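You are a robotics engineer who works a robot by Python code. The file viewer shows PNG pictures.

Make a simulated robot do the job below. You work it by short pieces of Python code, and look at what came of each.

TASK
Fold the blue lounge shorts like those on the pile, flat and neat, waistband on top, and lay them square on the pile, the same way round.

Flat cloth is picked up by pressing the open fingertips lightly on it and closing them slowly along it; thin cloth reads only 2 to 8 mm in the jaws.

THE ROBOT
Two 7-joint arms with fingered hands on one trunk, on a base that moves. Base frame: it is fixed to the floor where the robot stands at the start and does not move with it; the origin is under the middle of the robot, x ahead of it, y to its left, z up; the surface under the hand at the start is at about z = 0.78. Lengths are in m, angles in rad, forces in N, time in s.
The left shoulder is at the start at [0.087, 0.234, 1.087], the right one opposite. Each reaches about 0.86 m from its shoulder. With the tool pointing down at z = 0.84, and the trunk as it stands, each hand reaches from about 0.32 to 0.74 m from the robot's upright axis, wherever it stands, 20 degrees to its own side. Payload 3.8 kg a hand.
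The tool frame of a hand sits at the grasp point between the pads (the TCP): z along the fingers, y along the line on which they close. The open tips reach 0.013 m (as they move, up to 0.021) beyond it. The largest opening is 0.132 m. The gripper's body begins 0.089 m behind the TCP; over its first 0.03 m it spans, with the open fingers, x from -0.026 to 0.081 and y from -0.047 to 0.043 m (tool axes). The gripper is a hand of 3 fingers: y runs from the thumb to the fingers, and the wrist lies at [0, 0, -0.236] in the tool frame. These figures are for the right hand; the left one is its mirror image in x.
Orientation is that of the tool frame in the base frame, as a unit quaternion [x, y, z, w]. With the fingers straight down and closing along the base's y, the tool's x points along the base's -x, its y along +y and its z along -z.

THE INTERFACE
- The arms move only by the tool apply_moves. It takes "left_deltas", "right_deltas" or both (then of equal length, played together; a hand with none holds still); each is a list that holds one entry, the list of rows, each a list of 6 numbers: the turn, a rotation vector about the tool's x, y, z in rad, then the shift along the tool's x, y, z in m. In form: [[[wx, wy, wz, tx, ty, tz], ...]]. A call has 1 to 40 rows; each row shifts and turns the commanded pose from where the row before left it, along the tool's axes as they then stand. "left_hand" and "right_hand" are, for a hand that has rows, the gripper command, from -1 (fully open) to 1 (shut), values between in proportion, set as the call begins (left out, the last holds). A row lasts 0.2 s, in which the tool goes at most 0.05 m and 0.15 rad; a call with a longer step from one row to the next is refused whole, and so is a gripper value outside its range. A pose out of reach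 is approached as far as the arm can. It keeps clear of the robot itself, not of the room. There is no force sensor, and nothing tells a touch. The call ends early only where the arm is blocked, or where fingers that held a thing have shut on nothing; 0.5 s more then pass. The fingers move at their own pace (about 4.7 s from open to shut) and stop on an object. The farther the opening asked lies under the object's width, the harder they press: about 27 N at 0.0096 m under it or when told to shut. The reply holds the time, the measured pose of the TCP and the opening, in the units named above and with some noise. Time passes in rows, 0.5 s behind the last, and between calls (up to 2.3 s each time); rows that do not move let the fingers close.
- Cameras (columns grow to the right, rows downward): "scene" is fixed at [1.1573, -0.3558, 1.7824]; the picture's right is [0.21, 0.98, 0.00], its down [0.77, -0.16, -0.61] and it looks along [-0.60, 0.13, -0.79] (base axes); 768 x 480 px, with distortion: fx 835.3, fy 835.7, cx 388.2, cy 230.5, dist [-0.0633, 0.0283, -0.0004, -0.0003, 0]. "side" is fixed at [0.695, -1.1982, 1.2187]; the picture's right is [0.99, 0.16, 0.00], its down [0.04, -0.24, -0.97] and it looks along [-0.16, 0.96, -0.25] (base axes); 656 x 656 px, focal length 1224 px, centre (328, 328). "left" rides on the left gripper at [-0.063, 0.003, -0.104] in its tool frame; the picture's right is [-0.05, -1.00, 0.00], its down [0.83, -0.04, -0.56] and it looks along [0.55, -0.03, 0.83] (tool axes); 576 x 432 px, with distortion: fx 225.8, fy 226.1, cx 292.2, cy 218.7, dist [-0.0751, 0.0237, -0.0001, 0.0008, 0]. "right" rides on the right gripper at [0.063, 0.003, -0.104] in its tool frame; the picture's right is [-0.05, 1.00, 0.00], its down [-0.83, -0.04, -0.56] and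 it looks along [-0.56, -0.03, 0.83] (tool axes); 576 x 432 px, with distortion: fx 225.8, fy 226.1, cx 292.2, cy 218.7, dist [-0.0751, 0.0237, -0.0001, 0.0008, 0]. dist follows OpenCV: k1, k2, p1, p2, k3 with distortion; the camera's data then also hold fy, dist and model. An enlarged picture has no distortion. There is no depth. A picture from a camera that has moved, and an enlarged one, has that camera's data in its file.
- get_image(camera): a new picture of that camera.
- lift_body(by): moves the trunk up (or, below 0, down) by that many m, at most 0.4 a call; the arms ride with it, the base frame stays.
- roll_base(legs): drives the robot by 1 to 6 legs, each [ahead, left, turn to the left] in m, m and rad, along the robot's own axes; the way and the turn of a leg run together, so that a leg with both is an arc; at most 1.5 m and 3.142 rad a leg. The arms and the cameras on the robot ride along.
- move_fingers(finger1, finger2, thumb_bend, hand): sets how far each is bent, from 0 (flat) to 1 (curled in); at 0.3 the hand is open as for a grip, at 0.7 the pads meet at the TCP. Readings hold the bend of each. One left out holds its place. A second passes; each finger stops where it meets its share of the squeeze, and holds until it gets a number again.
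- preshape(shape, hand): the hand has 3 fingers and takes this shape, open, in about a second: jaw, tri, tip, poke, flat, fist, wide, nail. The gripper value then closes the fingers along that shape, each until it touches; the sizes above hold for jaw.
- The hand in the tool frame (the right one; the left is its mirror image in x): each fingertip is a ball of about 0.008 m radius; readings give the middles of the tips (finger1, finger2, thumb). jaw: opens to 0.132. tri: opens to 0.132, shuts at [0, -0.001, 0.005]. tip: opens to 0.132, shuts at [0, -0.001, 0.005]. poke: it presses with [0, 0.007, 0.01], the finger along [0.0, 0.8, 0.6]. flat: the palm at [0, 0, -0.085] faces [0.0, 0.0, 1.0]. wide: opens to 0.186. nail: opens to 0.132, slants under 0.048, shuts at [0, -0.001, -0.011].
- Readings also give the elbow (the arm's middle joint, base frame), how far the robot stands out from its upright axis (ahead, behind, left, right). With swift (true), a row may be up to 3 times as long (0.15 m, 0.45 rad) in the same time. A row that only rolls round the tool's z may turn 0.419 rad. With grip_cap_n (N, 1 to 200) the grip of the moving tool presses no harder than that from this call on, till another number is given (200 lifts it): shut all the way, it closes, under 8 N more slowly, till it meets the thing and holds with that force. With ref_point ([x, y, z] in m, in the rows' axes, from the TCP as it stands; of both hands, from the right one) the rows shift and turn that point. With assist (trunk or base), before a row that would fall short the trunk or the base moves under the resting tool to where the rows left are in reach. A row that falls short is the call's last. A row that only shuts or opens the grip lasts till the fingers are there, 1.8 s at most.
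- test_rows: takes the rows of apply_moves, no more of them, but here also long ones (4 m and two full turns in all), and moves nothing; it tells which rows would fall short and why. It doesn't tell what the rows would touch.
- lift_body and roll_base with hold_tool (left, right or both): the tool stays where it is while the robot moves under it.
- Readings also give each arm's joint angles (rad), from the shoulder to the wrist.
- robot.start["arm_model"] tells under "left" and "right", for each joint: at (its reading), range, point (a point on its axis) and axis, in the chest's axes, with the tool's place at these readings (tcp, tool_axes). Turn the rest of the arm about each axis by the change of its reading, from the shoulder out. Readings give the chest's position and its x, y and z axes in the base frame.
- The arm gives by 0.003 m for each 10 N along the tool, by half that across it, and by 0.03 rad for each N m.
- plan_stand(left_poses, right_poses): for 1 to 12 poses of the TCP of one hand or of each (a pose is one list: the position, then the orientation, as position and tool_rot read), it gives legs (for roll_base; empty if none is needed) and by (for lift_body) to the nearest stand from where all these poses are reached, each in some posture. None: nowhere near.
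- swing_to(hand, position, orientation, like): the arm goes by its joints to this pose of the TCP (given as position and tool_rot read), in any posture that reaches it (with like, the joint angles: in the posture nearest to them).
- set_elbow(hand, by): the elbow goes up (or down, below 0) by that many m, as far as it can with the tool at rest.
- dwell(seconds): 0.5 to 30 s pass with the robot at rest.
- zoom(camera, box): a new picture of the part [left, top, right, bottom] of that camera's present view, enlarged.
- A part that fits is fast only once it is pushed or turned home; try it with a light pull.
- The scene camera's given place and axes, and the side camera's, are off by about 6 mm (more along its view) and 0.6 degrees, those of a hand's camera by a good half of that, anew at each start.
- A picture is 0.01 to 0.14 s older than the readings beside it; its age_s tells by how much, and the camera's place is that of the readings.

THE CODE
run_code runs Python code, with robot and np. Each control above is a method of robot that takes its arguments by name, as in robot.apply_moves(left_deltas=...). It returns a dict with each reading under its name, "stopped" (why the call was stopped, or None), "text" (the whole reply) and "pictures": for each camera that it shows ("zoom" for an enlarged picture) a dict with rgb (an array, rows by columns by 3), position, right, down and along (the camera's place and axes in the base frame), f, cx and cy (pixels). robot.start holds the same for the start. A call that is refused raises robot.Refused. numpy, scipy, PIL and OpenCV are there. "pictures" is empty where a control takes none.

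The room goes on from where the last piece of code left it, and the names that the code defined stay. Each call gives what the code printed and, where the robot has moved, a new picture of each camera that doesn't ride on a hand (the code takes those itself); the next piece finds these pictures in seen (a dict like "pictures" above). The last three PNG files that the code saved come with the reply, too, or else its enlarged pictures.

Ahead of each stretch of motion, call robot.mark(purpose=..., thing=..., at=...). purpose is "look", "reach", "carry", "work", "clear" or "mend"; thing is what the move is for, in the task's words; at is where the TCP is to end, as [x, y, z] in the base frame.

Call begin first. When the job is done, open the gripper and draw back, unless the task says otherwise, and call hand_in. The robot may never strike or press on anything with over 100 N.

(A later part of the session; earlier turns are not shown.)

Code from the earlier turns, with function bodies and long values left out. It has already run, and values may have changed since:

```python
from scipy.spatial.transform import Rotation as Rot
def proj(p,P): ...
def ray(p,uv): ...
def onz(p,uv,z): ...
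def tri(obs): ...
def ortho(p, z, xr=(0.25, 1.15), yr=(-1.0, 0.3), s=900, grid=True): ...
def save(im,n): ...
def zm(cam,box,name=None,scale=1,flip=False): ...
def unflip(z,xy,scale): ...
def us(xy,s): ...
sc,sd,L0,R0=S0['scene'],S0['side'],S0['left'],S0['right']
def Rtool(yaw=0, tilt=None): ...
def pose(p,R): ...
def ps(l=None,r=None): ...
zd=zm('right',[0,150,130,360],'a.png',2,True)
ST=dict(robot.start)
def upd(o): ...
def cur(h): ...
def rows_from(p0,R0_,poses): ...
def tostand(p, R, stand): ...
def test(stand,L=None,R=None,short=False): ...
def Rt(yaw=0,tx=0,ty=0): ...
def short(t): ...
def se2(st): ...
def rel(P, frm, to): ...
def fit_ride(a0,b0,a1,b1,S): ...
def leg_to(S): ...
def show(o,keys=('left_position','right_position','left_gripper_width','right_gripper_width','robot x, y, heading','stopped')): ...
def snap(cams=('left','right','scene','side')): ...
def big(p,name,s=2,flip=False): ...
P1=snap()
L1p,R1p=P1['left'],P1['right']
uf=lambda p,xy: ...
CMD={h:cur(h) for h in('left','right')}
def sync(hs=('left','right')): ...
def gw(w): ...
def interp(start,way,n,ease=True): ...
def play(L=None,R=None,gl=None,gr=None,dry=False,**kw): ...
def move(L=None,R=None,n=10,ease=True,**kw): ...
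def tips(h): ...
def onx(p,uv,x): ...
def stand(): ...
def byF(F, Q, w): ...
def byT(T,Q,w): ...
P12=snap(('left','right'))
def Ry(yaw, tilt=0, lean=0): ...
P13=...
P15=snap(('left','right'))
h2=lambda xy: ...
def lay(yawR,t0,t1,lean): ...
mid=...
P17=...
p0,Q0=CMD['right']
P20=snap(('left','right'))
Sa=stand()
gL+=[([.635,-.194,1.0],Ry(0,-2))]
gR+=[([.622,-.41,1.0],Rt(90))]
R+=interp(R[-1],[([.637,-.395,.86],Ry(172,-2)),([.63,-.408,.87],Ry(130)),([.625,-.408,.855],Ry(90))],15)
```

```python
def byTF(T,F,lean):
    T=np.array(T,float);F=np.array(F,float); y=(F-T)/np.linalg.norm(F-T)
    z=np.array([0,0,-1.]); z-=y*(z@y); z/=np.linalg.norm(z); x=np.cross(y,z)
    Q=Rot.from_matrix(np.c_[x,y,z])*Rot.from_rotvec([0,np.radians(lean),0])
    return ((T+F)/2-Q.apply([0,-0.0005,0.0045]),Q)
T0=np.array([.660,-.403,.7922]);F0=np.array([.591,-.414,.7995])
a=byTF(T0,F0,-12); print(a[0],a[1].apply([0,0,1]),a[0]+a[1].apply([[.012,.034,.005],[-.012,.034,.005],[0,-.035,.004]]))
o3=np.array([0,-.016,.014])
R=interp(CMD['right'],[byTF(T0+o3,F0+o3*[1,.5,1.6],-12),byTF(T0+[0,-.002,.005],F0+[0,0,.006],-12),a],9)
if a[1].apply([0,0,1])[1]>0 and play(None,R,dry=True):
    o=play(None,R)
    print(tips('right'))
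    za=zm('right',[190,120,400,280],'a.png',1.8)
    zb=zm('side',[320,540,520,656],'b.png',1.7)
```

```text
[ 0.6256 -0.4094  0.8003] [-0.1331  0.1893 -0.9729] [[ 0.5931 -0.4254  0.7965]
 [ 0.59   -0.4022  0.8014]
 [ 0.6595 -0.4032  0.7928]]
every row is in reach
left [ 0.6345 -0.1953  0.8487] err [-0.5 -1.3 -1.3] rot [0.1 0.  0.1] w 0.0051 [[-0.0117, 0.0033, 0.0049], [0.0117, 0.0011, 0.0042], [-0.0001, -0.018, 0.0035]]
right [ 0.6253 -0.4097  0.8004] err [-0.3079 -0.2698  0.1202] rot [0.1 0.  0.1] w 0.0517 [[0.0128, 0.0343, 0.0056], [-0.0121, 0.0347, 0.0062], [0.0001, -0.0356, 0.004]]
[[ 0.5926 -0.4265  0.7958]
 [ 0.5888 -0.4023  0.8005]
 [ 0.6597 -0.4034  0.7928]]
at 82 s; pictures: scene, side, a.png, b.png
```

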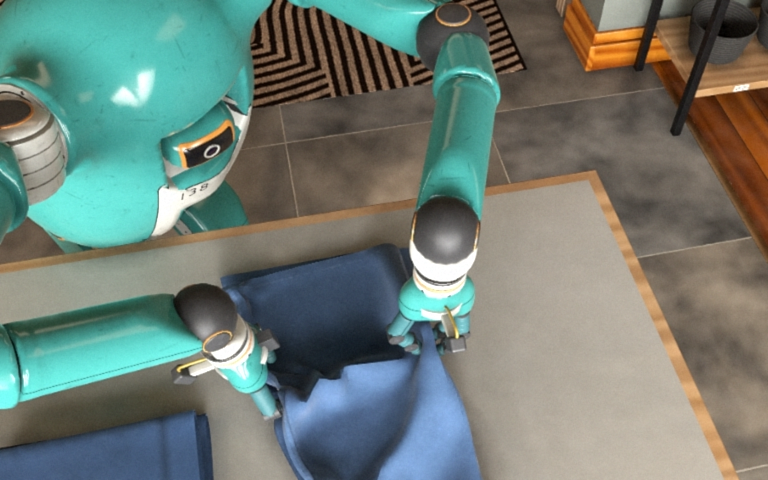

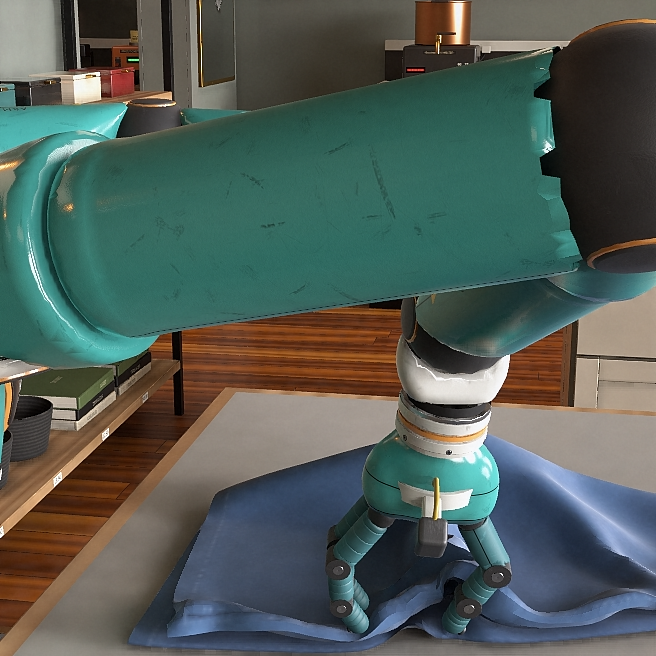

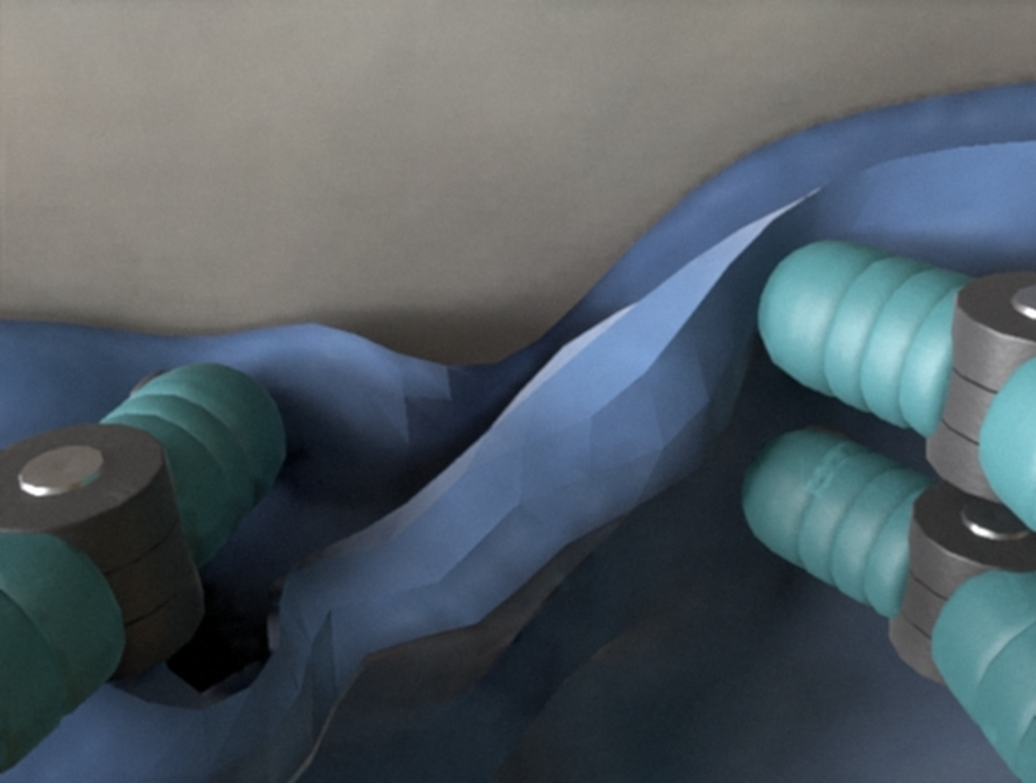

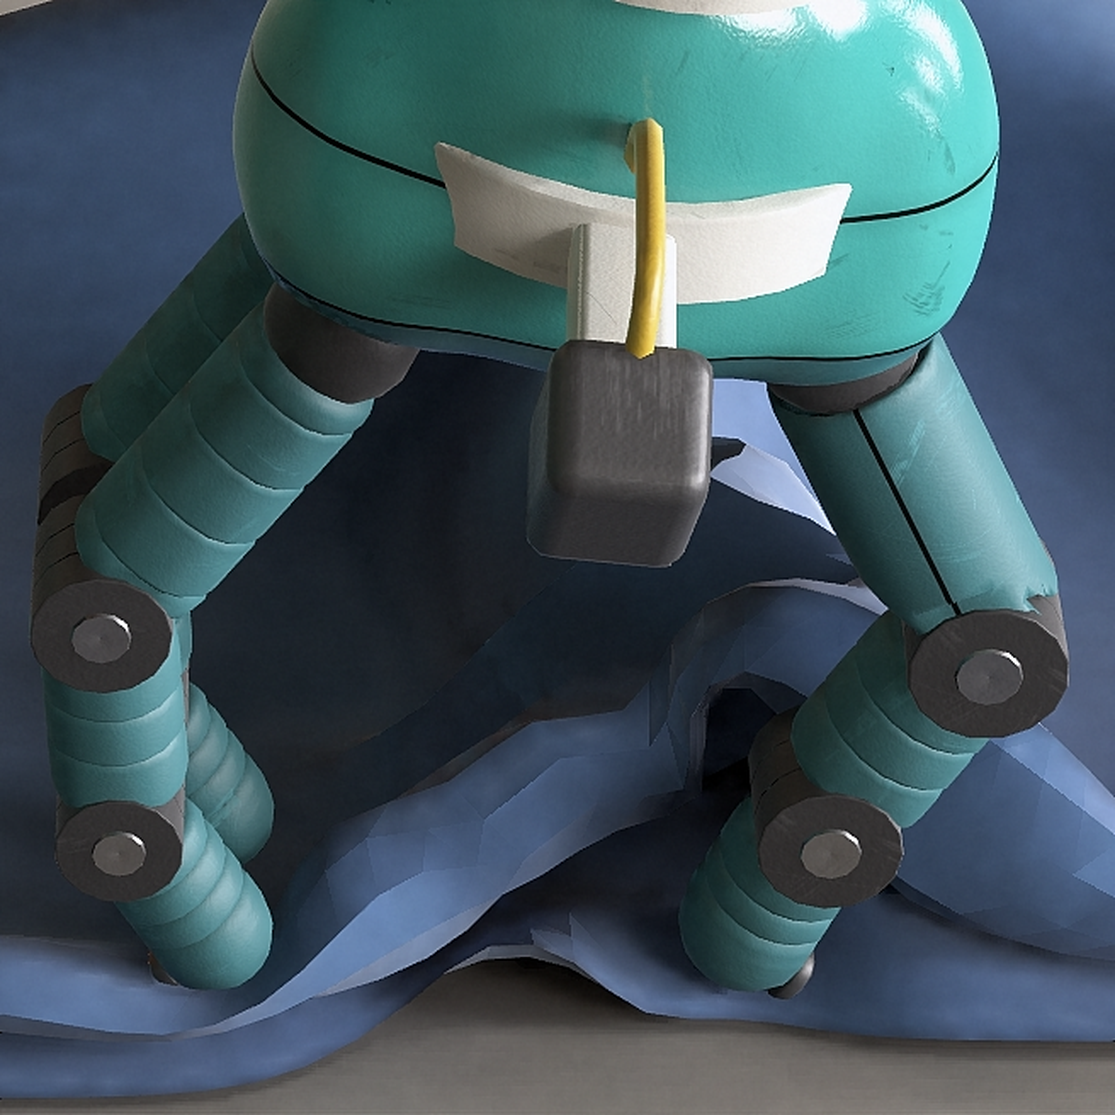

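```python
T1=T0-[0,0,.0032];F1=F0-[0,0,.0025]
o=play(None,interp(CMD['right'],[byTF(T1,F1,-10)],2,False))
print(tips('right'))
u=(T1-F1)/np.linalg.norm(T1-F1)
R=[]
for s in np.linspace(.069,.040,6)[1:]:
    T=F1+u*s; T[2]=T1[2]+(.069-s)*.03
    R.append(byTF(T,F1-[0,0,(.069-s)*.05],-10))
o=play(None,R,gr=gw(.024))
print(tips('right'))
za=zm('right',[190,120,400,280],'a.png',1.8)
zb=zm('side',[320,540,520,656],'b.png',1.7)
```

```text
left [ 0.6344 -0.1952  0.8492] err [-0.6 -1.2 -0.8] rot [ 0.1 -0.1  0.1] w 0.0051 [[-0.0117, 0.0033, 0.0049], [0.0117, 0.0011, 0.0042], [-0.0001, -0.018, 0.0035]]
right [ 0.6258 -0.4089  0.8003] err [0.1697 0.3705 2.8403] rot [ 0.1 -0.1 -0.1] w 0.0513 [[0.0128, 0.0343, 0.0056], [-0.0121, 0.0347, 0.0062], [0.0001, -0.0356, 0.004]]
[[ 0.5931 -0.4258  0.7964]
 [ 0.5893 -0.4015  0.8002]
 [ 0.6602 -0.4029  0.7924]]
left [ 0.6345 -0.1951  0.8492] err [-0.5 -1.1 -0.8] rot [ 0.1 -0.1  0.1] w 0.0051 [[-0.0117, 0.0033, 0.0049], [0.0117, 0.0011, 0.0042], [-0.0001, -0.018, 0.0035]]
right [ 0.6104 -0.4122  0.7981] err [-0.4758 -0.5773  0.9322] rot [-0.2 -0.1  0.1] w 0.0167 [[0.012, 0.0133, 0.0036], [-0.0118, 0.0125, 0.0036], [-0.0001, -0.0139, 0.0022]]
[[ 0.5984 -0.4255  0.7944]
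 [ 0.596  -0.4021  0.7983]
 [ 0.6236 -0.4096  0.794 ]]
at 84 s; pictures: scene, side, a.png, b.png
```

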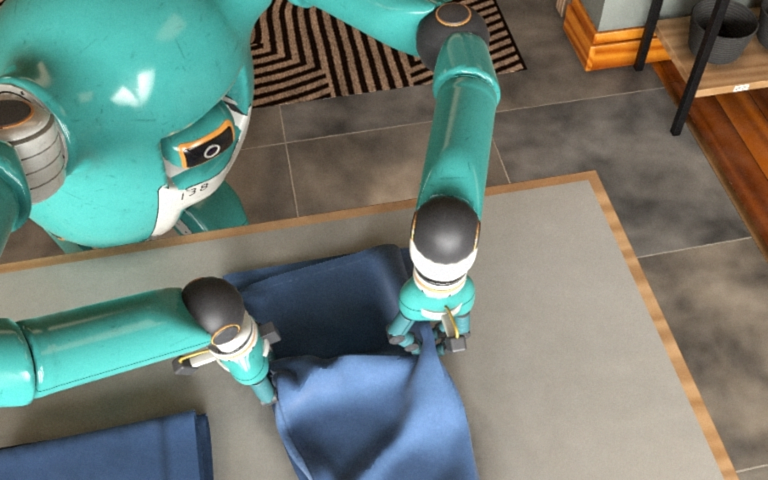

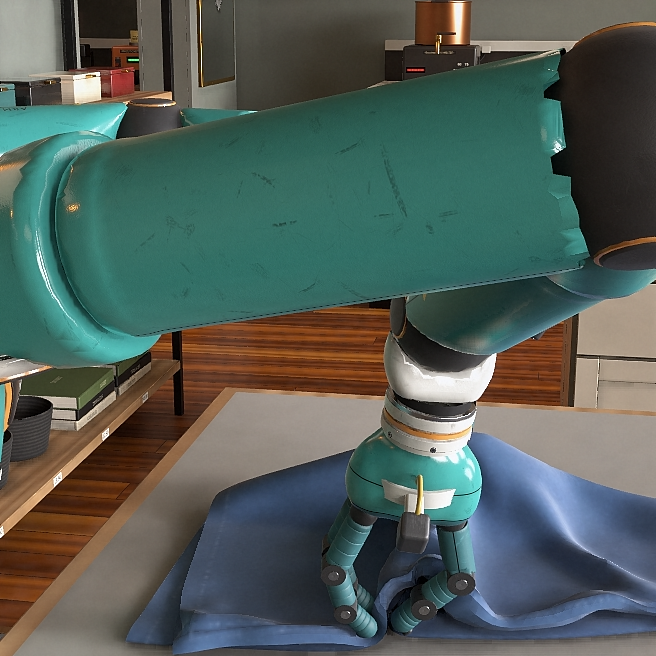

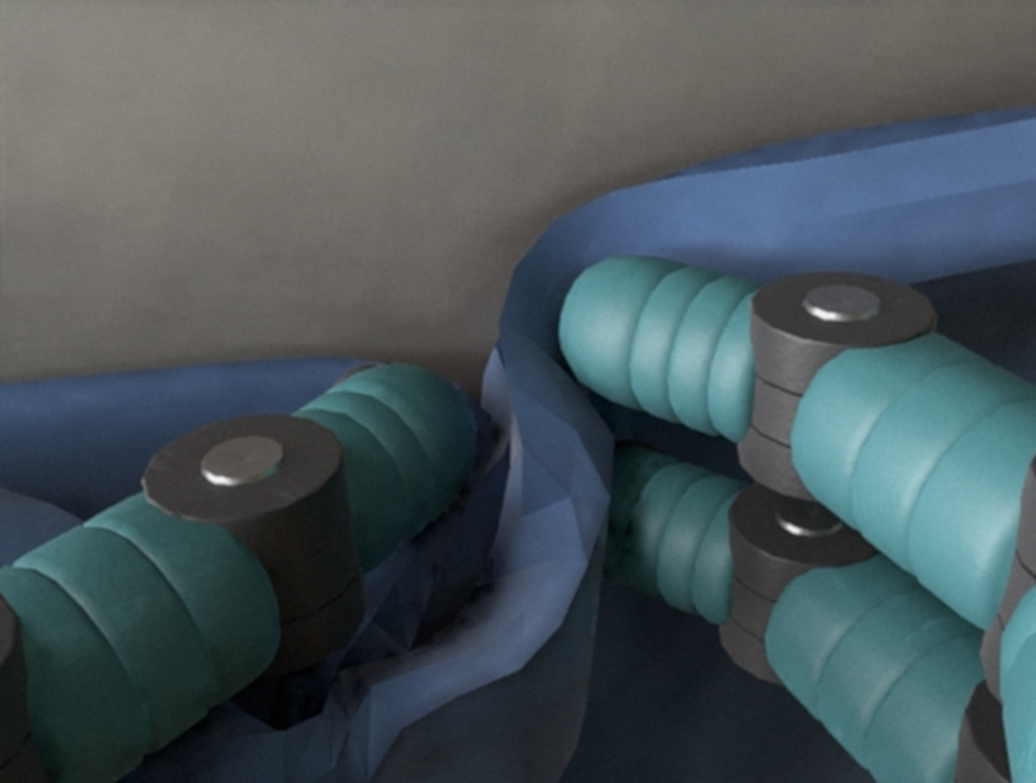

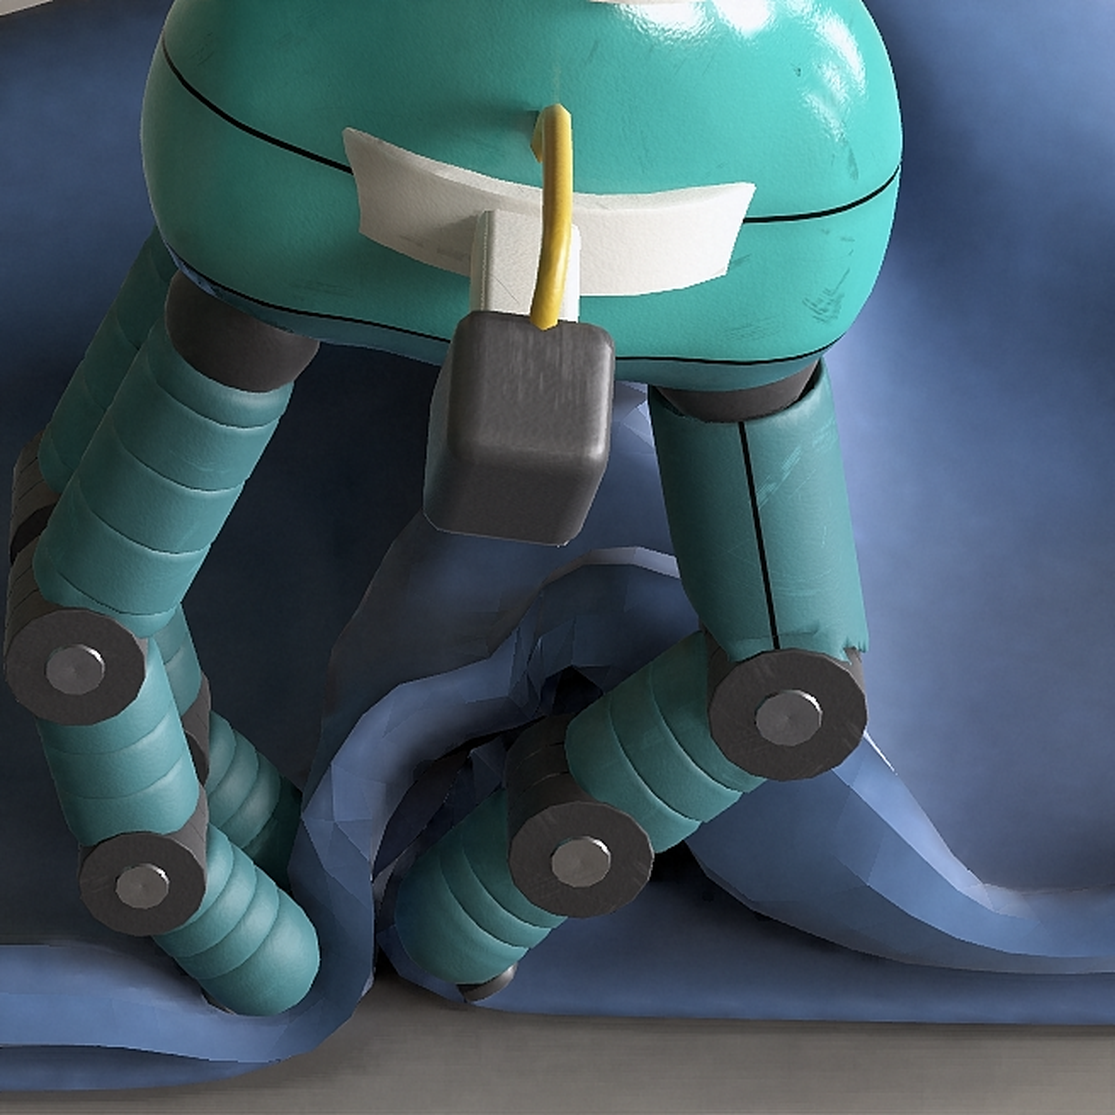

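```python
p0,Q0=CMD['right']
o=play(None,[(p0+[-.001,0,-.0005],Q0),(p0+[-.002,0,-.001],Q0),(p0+[-.002,0,0],Q0),(p0+[-.002,0,.002],Q0)],gr=1)
robot.mark(purpose='carry',thing='the halved shorts, folding them across as they hang',at=[0.78,-0.77,0.835])
o=move(None,[([.62,-.410,.848],Ry(94,2,-10))],n=6)
za=zm('right',[190,120,400,280],'a.png',1.8)
zb=zm('side',[250,480,600,656],'b.png',1.7)
```

```text
left [ 0.6345 -0.1951  0.8492] err [-0.5 -1.1 -0.8] rot [0.1 0.  0.1] w 0.0051 [[-0.0117, 0.0033, 0.0049], [0.0117, 0.0011, 0.0042], [-0.0001, -0.018, 0.0035]]
right [ 0.6086 -0.4126  0.7999] err [-0.2758 -0.9773  0.7322] rot [-0.2 -0.1  0.1] w 0.0092 [[0.0121, 0.007, 0.0026], [-0.0118, 0.0089, 0.0037], [0.0006, -0.0083, 0.0016]]
left [ 0.6346 -0.195   0.8492] err [-0.4 -1.  -0.8] rot [ 0.1 -0.1  0.1] w 0.0051 [[-0.0117, 0.0033, 0.0049], [0.0117, 0.0011, 0.0042], [-0.0001, -0.018, 0.0035]]
right [ 0.6195 -0.4108  0.8482] err [-0.5 -0.8  0.2] rot [0.1 0.1 0.2] w 0.0065 [[0.0116, 0.0066, 0.0027], [-0.011, 0.0083, 0.006], [0.0002, -0.0082, 0.0028]]
at 87 s; pictures: scene, side, a.png, b.png
```

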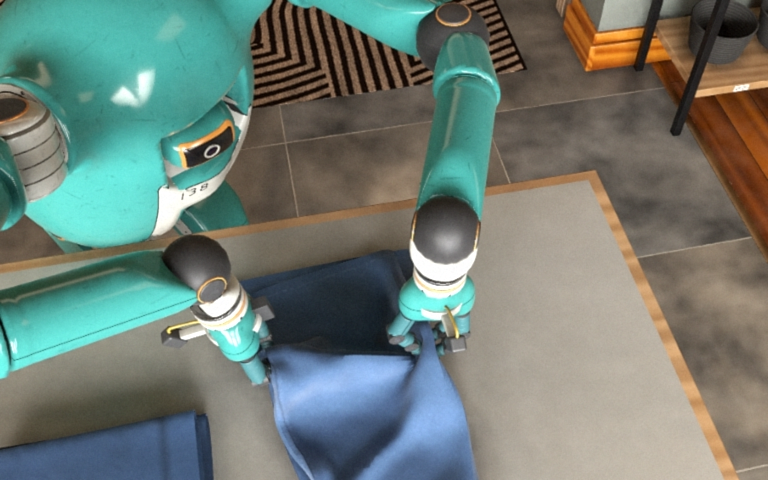

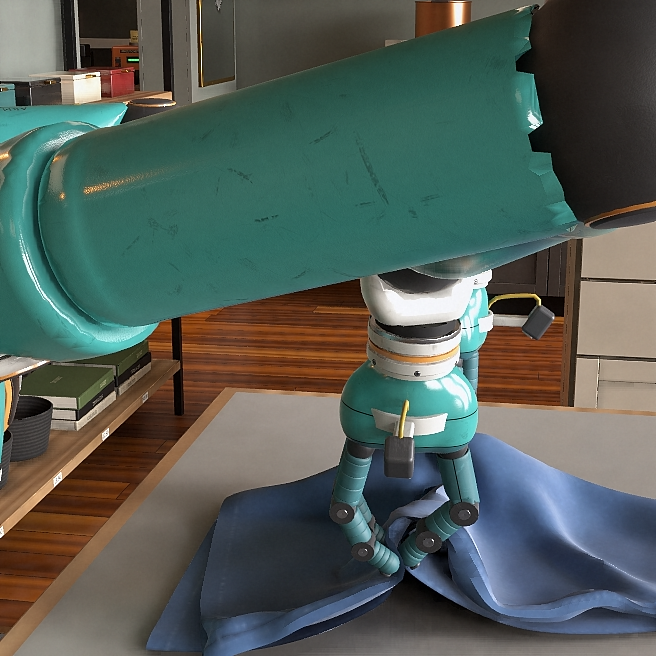

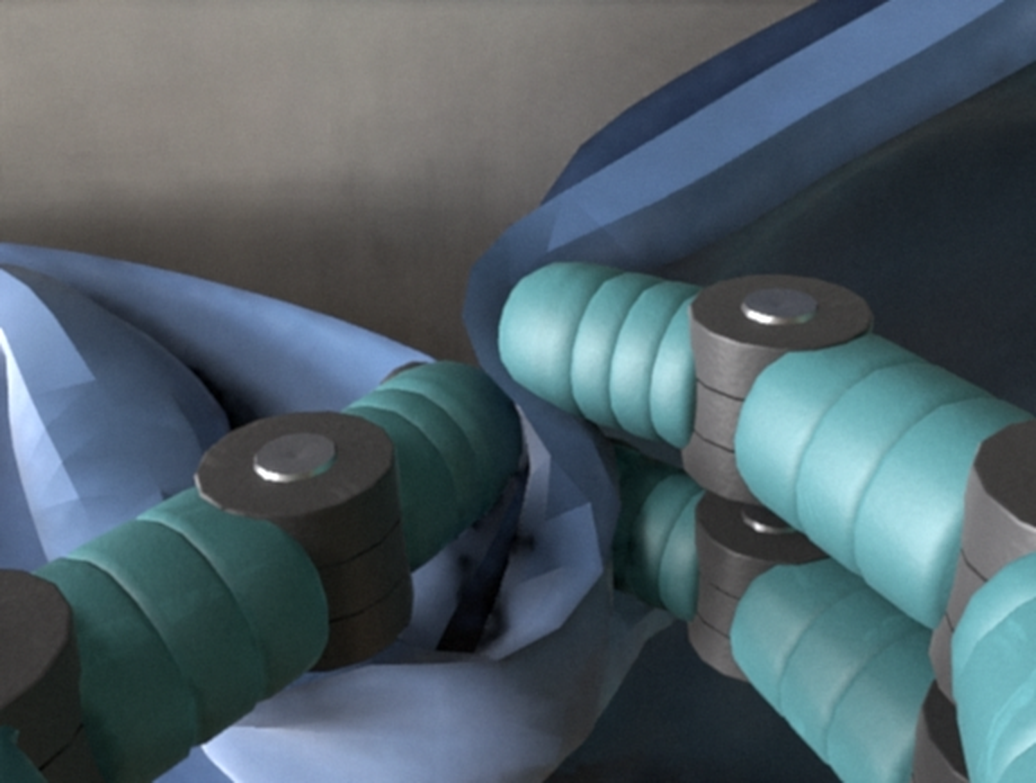

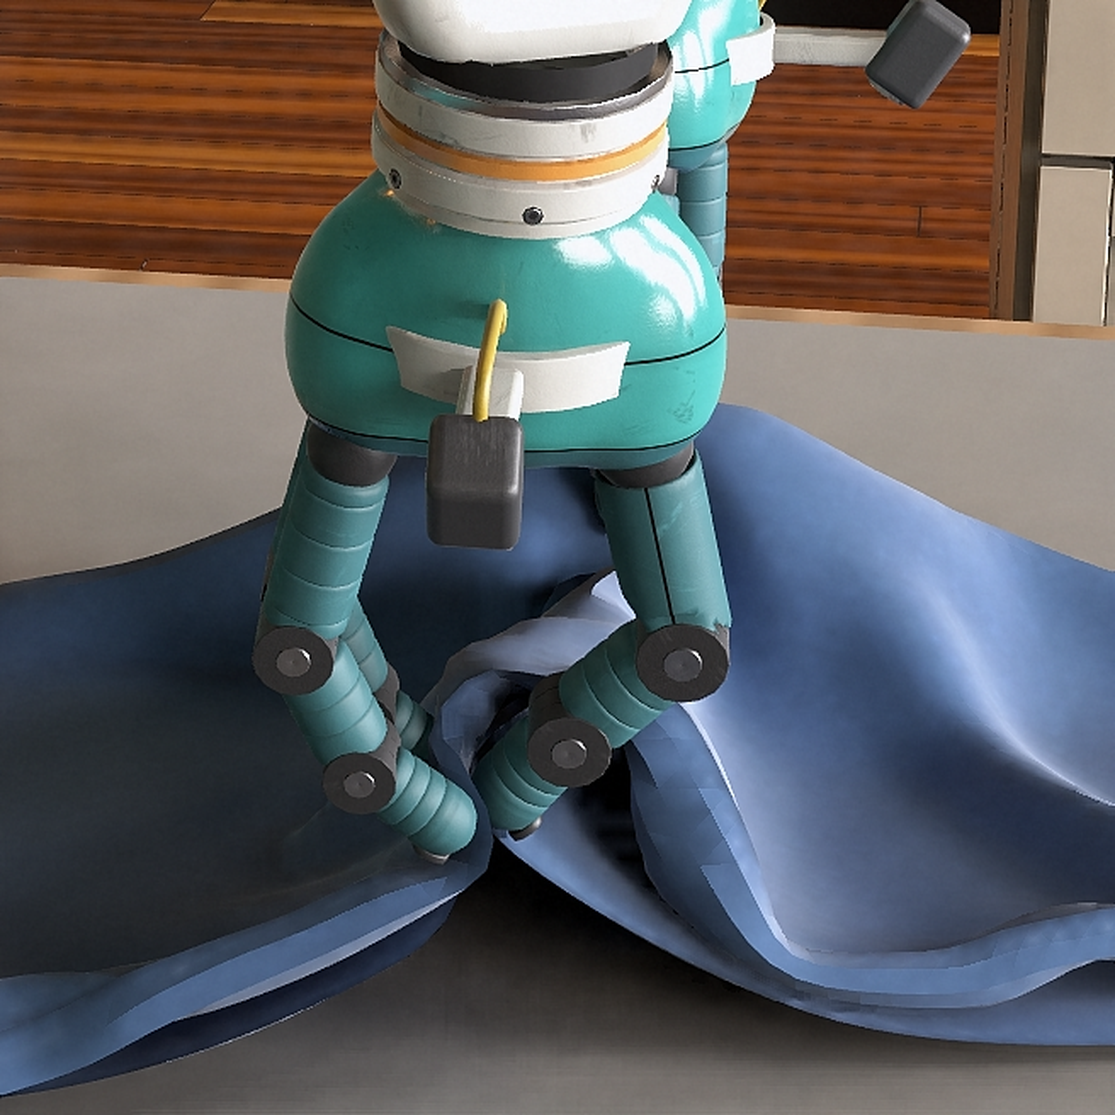

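```python
Lw=[([.632,-.196,1.0],Ry(0,-2,-5))]; Rw=[([.622,-.409,1.0],Ry(92,0,-8))]
if move(Lw,Rw,n=10,dry=True):
    o=move(Lw,Rw,n=10)
    P22=snap(('left','right'))
    big(P22['left'],'a.png');big(P22['right'],'b.png')
def absst(t):
    import re,ast
    l=ast.literal_eval(t.split('\n')[0].split('legs: ')[1])
    if l is None: return None
    x,y,th=ST['robot x, y, heading']
    for a,b,c in l:
        x+=a*np.cos(th)-b*np.sin(th); y+=a*np.sin(th)+b*np.cos(th); th+=c
    return round(x,3),round(y,3),round(np.degrees(th),1),t.split('\n')[1]
for yy in (-.6,-.7,-.775,-.85):
    print(yy,absst(ps([pose([.688,yy,.835],Rt(90,10,-12))],[pose([.9,yy,.835],Rt(180,10,-5))])))
print(absst(ps([pose([.688,-.775,.835],Rt(90,10,-12)),pose([.688,-.48,1.1],Rt(90,30,-12))],[pose([.9,-.785,.835],Rt(180,10,-5)),pose([.9,-.49,1.1],Rt(180,30,-15))])))
```

```text
every row is in reach
left [ 0.6316 -0.1967  0.9988] err [-0.4 -0.7 -1.2] rot [ 0.1 -0.2  0. ] w 0.0051 [[-0.0117, 0.0033, 0.0049], [0.0117, 0.0011, 0.0042], [-0.0001, -0.018, 0.0035]]
right [ 0.6215 -0.41    1.0004] err [-0.5 -1.   0.4] rot [ 0.1  0.  -0.1] w 0.0065 [[0.0116, 0.0066, 0.0027], [-0.011, 0.0083, 0.006], [0.0002, -0.0082, 0.0028]]
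-0.6 (np.float64(0.462), np.float64(-1.124), np.float64(74.5), 'by: -0.1')
-0.7 (np.float64(0.462), np.float64(-1.124), np.float64(59.5), 'by: 0.0')
-0.775 (np.float64(0.356), np.float64(-1.123), np.float64(44.5), 'by: -0.1')
-0.85 (np.float64(0.356), np.float64(-1.123), np.float64(44.5), 'by: 0.0')
(np.float64(0.462), np.float64(-1.124), np.float64(74.5), 'by: 0.0')
at 92 s; pictures: scene, side, a.png, b.png
```

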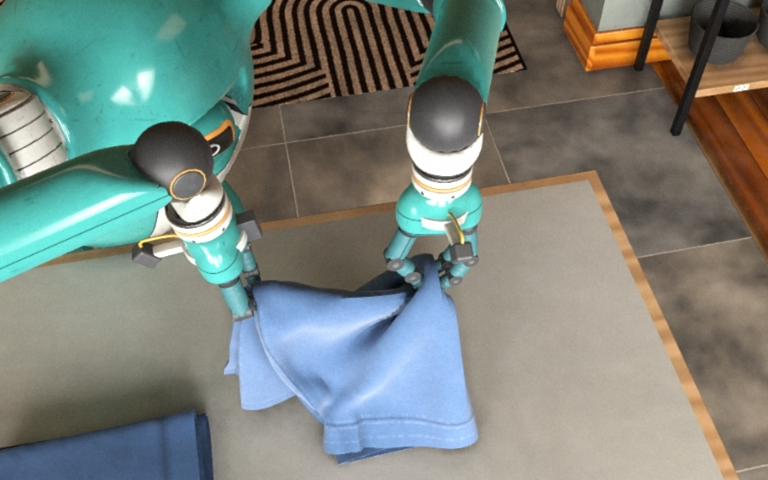

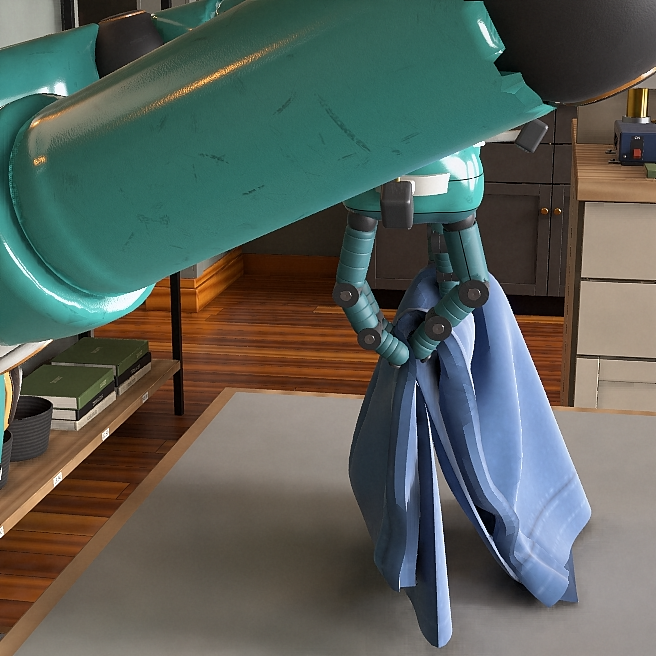

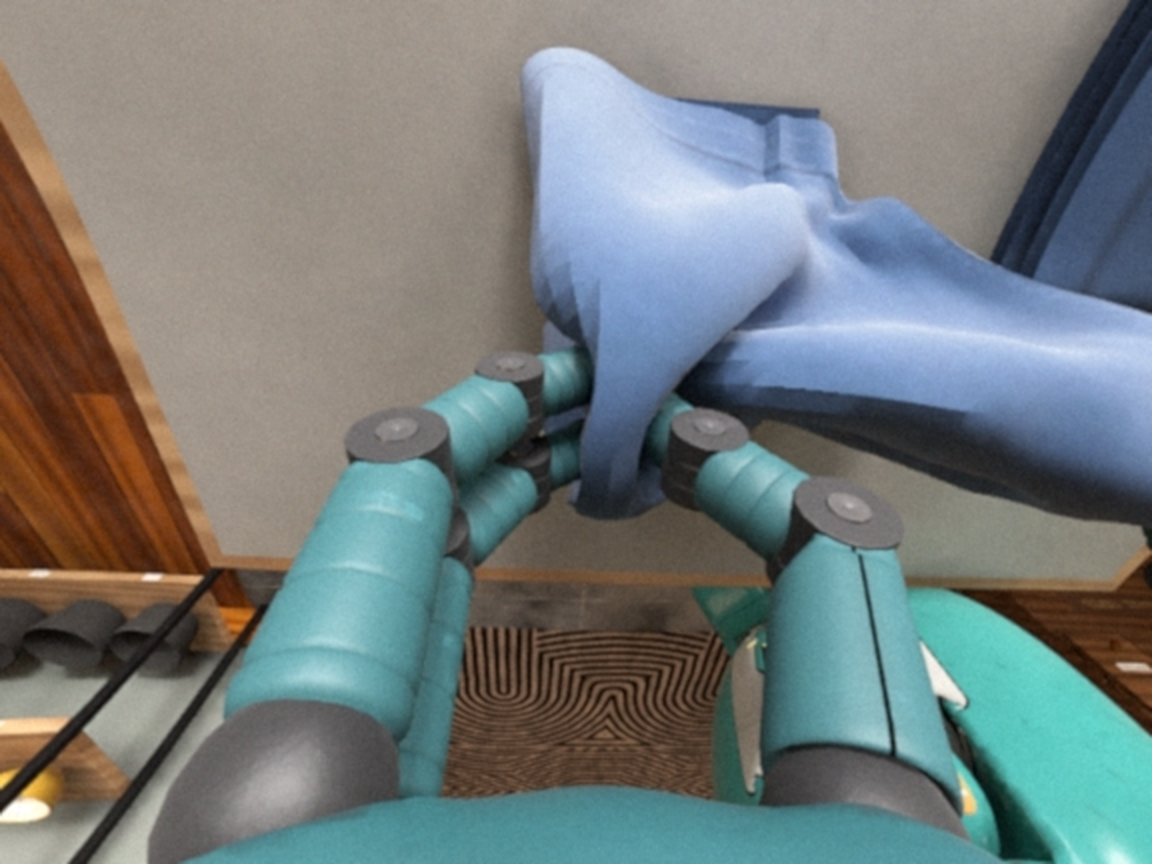

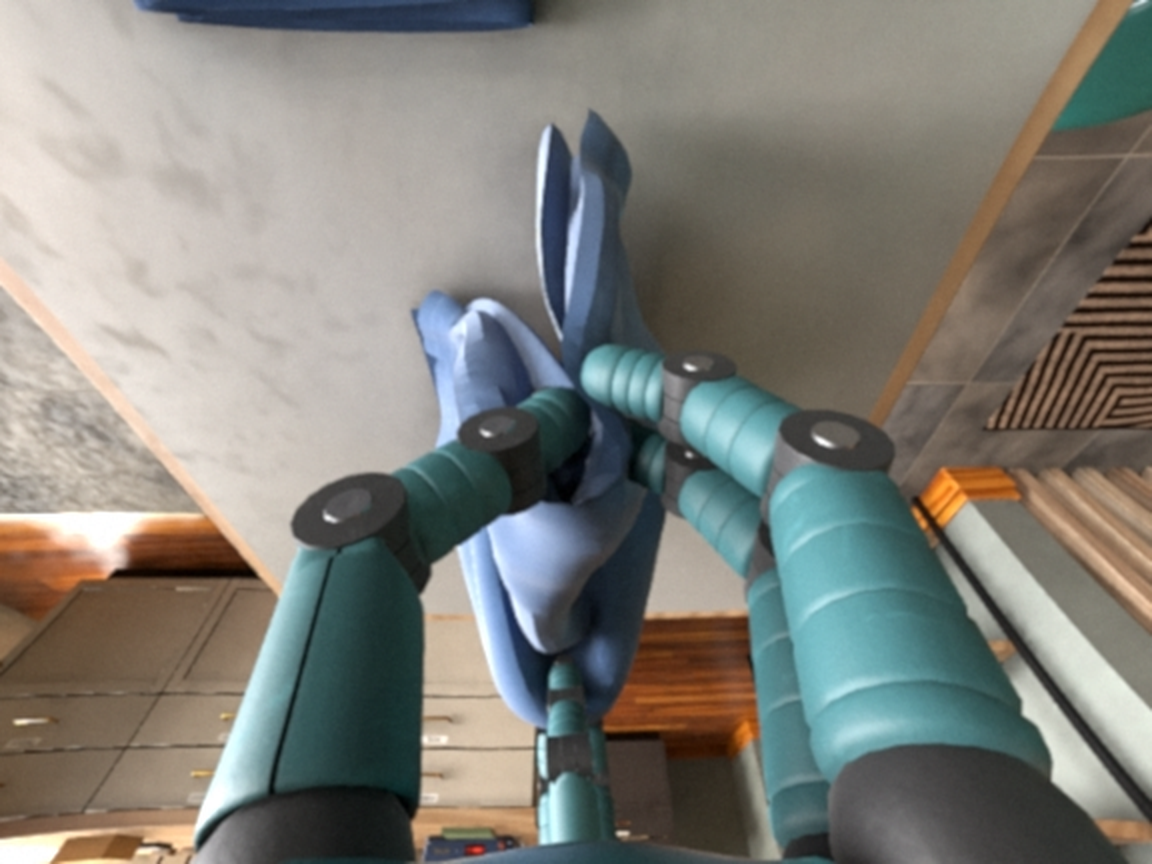

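```python
res=set()
for xx in (.55,.62,.69,.76,.82):
    for yy in (-.65,-.72,-.8,-.88,-.95):
        for l,r in (([pose([xx,yy,.86],Rt(60,0,0))],None),(None,[pose([xx+.2,yy,.86],Rt(120,0,0))]),([pose([xx,yy+.25,.86],Rt(30))],[pose([xx+.12,yy-.1,.86],Rt(120))])):
            s=absst(ps(l,r))
            if s: res.add((float(s[0]),float(s[1]),float(s[2]),s[3]))
for s in sorted(res,key=lambda s:-s[1]): print(s)
```

```text
(0.15, -0.485, -15.5, 'by: 0.0')
(0.256, -0.486, 44.5, 'by: 0.0')
(0.256, -0.486, 14.4, 'by: 0.0')
(0.256, -0.486, -45.6, 'by: 0.0')
(0.256, -0.486, 29.5, 'by: 0.0')
(0.256, -0.486, -15.5, 'by: 0.0')
(0.096, -0.537, -15.5, 'by: 0.0')
(0.202, -0.538, 44.5, 'by: -0.1')
(0.202, -0.538, 44.5, 'by: 0.0')
(1.263, -0.548, 29.5, 'by: 0.1')
(0.092, -0.962, 29.5, 'by: 0.0')
(0.25, -1.122, 44.5, 'by: 0.0')
(0.356, -1.123, 44.5, 'by: 0.0')
(0.462, -1.124, 44.5, 'by: -0.1')
(0.462, -1.124, 29.5, 'by: -0.1')
(0.462, -1.124, 59.5, 'by: 0.0')
(0.462, -1.124, 44.5, 'by: 0.0')
(0.462, -1.124, 29.5, 'by: 0.0')
at 93 s; pictures: scene, side
```

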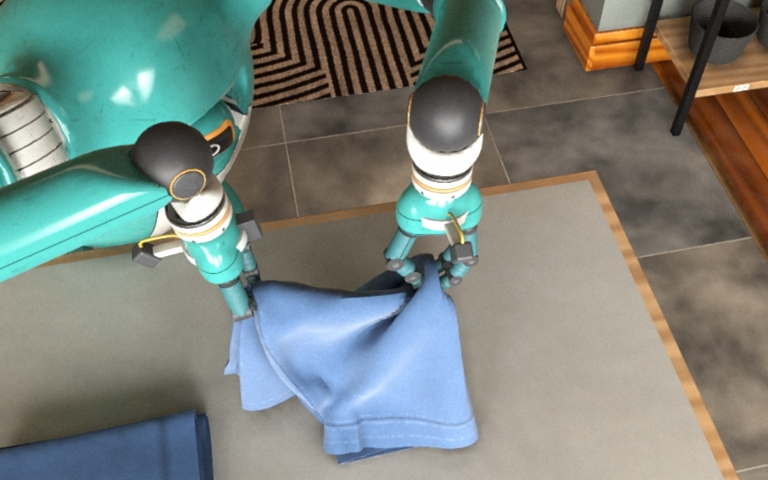

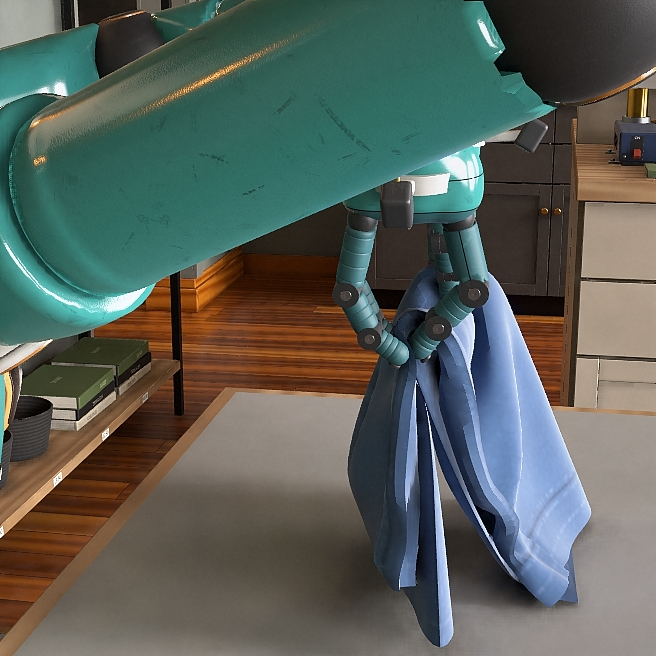

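```python
def mosaic(ps_,z,xr,yr,s):
    return np.concatenate([ortho(p,z,xr,yr,s) for p in ps_],1)
save(mosaic([P15['left'],P13['left'],R0],0.0,(-0.8,1.2),(-2.4,-0.4),260),'a.png')
save(mosaic([P17['right'],P12['left'],P1['left']],0.0,(-0.8,1.2),(-2.4,-0.4),260),'b.png')
save(mosaic([R0,P15['left']],0.78,(0.1,1.1),(-1.6,-0.6),600),'c.png')
Sa=stand()
for Sp in [(0.42,-1.13,60),(0.42,-1.13,68),(0.44,-1.13,72),(0.40,-1.13,65),(0.42,-1.14,75)]:
  for t0,t1,ll,lr in [(30,20,0,0),(35,25,0,-8),(40,25,5,0)]:
    Y=[(-.48,1.10,t0),(-.575,1.0,t0+(t1-t0)*.35),(-.68,.91,t0+(t1-t0)*.7),(-.775,.835,t1)]
    L=[([.688,y,z],Rt(90,t,-ll)) for y,z,t in Y]; R=[([.90,y-.01,z],Rt(180,t,-lr)) for i,(y,z,t) in enumerate(Y)]
    L=rel(L,Sp,Sa);R=rel(R,Sp,Sa)
    print(Sp,t0,t1,ll,lr,short(test(None,[mid(CMD['left'],L[0])]+L,[mid(CMD['right'],R[0])]+R))[:130])
```

```text
(0.42, -1.13, 60) 30 20 0 0 right hand would fall short: row 2 (row 2: the arm is stretched; short by 0.033 m and 0.105 rad; another posture of the arm reache
(0.42, -1.13, 60) 35 25 0 -8 right hand would fall short: row 2 (row 2: the arm is stretched; short by 0.025 m and 0.07 rad; another posture of the arm reaches
(0.42, -1.13, 60) 40 25 5 0 every row is in reach
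(0.42, -1.13, 68) 30 20 0 0 every row is in reach
(0.42, -1.13, 68) 35 25 0 -8 every row is in reach
(0.42, -1.13, 68) 40 25 5 0 every row is in reach
(0.44, -1.13, 72) 30 20 0 0 every row is in reach
(0.44, -1.13, 72) 35 25 0 -8 every row is in reach
(0.44, -1.13, 72) 40 25 5 0 every row is in reach
(0.4, -1.13, 65) 30 20 0 0 right hand would fall short: row 2 (row 2: the arm is stretched; short by 0.02 m and 0.052 rad; another posture of the arm reaches
(0.4, -1.13, 65) 35 25 0 -8 right hand would fall short: row 2 (row 2: the arm is stretched; short by 0.013 m and 0.035 rad; another posture of the arm reache
(0.4, -1.13, 65) 40 25 5 0 every row is in reach
(0.42, -1.14, 75) 30 20 0 0 left hand would fall short: row 2, 3 (row 2: the arm is stretched; short by 0.041 m and 0.227 rad; the last pose is in reach with 
(0.42, -1.14, 75) 35 25 0 -8 left hand would fall short: row 2 (row 2: the arm is stretched; short by 0.023 m and 0.14 rad; the last pose is in reach with the 
(0.42, -1.14, 75) 40 25 5 0 every row is in reach
at 93 s; pictures: scene, side, a.png, b.png, c.png
```

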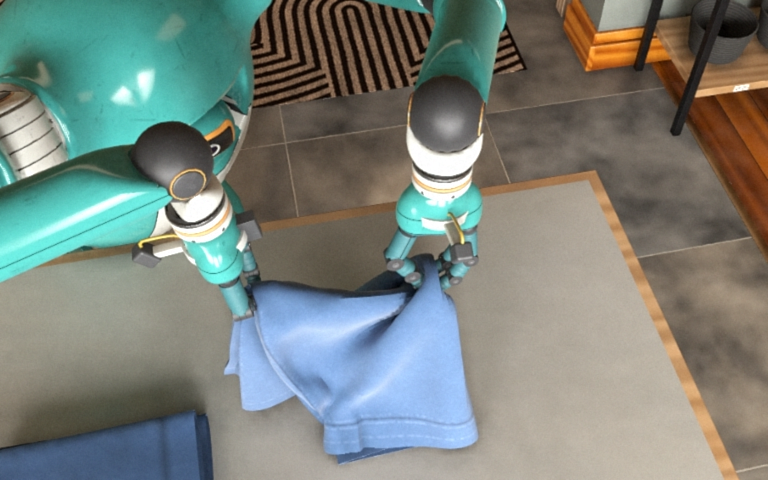

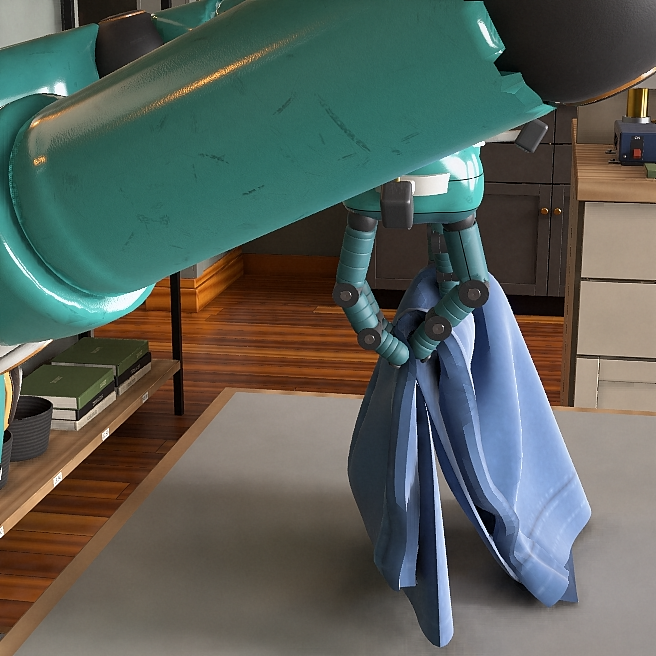

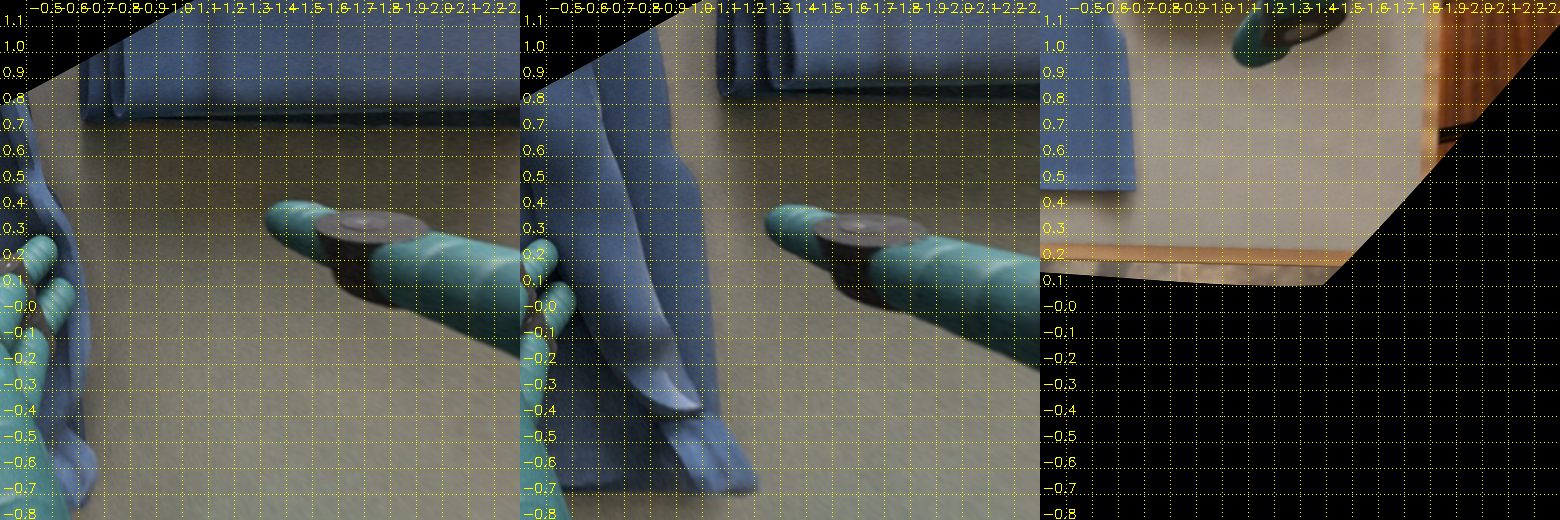

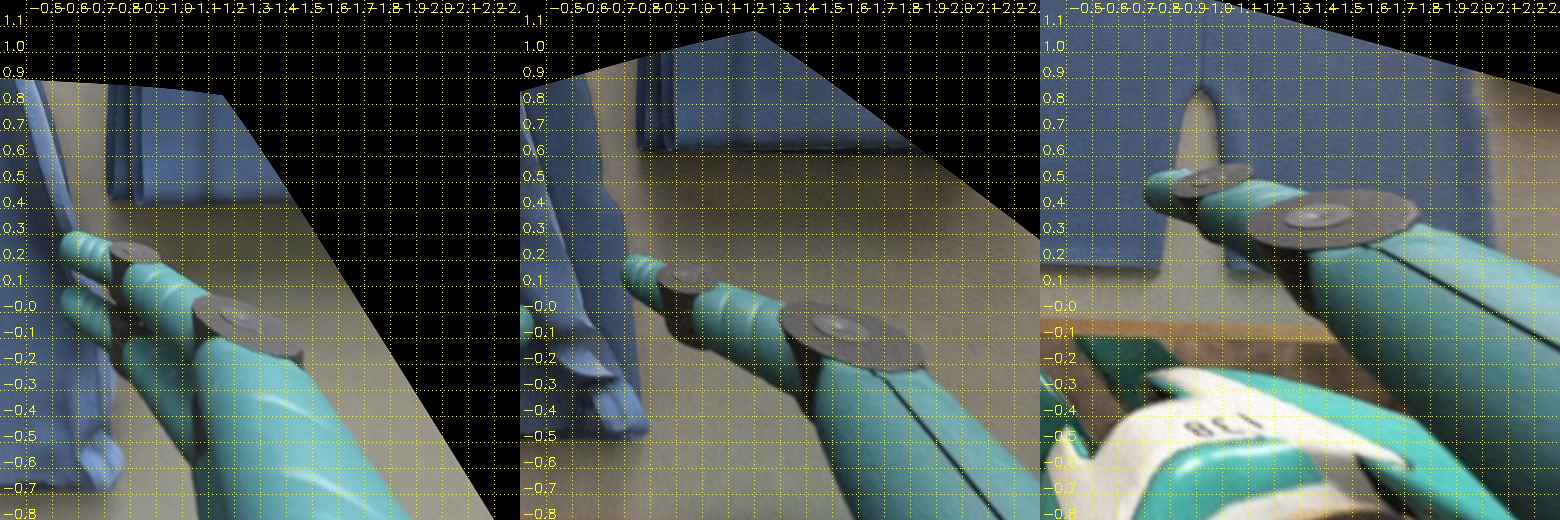

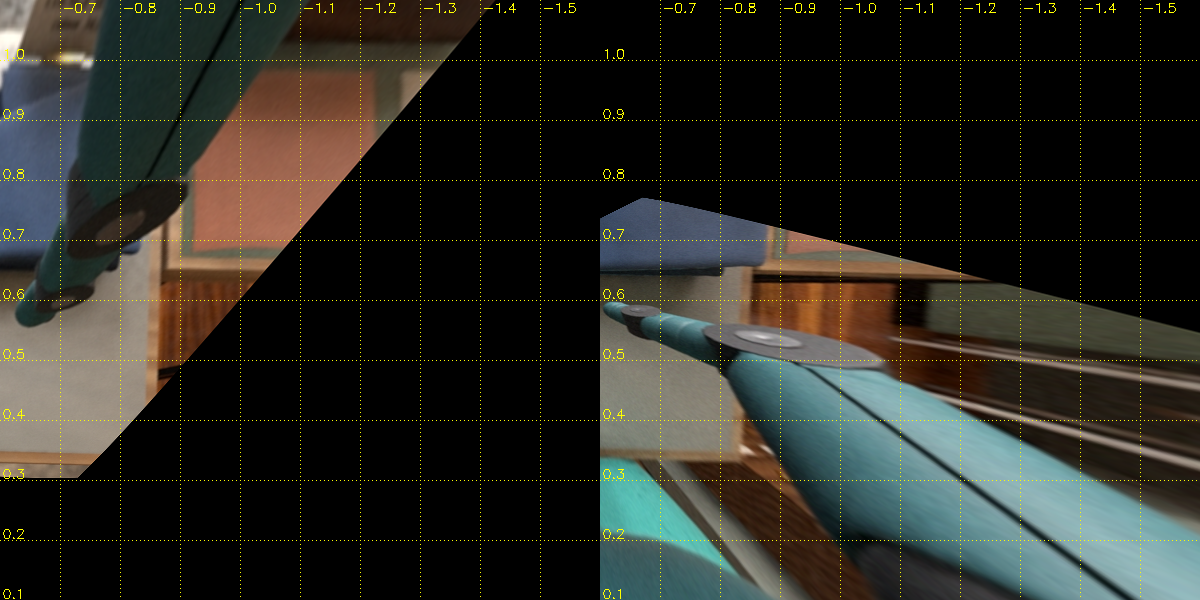

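```python
print('cabinet foot',onz(L0,h2((975,590)),0),onz(L0,h2((1005,562)),0),onz(L0,h2((1150,470)),0))
print('baseboard',onz(L1p,h2((985,725)),0),onz(L1p,h2((1150,680)),0))
print('black leg',onz(zd,unflip(zd,(1080,812),2),0))
zz=zm('right',[420,200,576,400],'a.png',1.5)
zz2=zm('left',[430,230,576,400],'b.png',1.5)
C=np.array([.385,-.795])
route=[(0.085,-0.62,47),(0.03,-0.80,52),(0.09,-0.995,58),(0.245,-1.125,64),(0.425,-1.135,69)]
prev=np.array(stand())
for s in route:
    s=np.array(s); d=[np.linalg.norm((prev+(s-prev)*t)[:2]-C) for t in np.linspace(0,1,11)]; print(s,round(min(d),3),round(d[-1],3)); prev=s
```

```text
cabinet foot [-0.9316 -1.5781  0.    ] [-0.768  -1.6066  0.    ] [-0.3219 -1.8285  0.    ]
baseboard [-0.1641 -3.2481  0.    ] [ 0.5559 -3.379   0.    ]
black leg [ 0.6956 -1.9439  0.    ]
[ 0.085 -0.62  47.   ] 0.315 0.347
[ 0.03 -0.8  52.  ] 0.338 0.355
[ 0.09  -0.995 58.   ] 0.341 0.356
[ 0.245 -1.125 64.   ] 0.343 0.358
[ 0.425 -1.135 69.   ] 0.337 0.342
at 93 s; pictures: a.png, b.png
```

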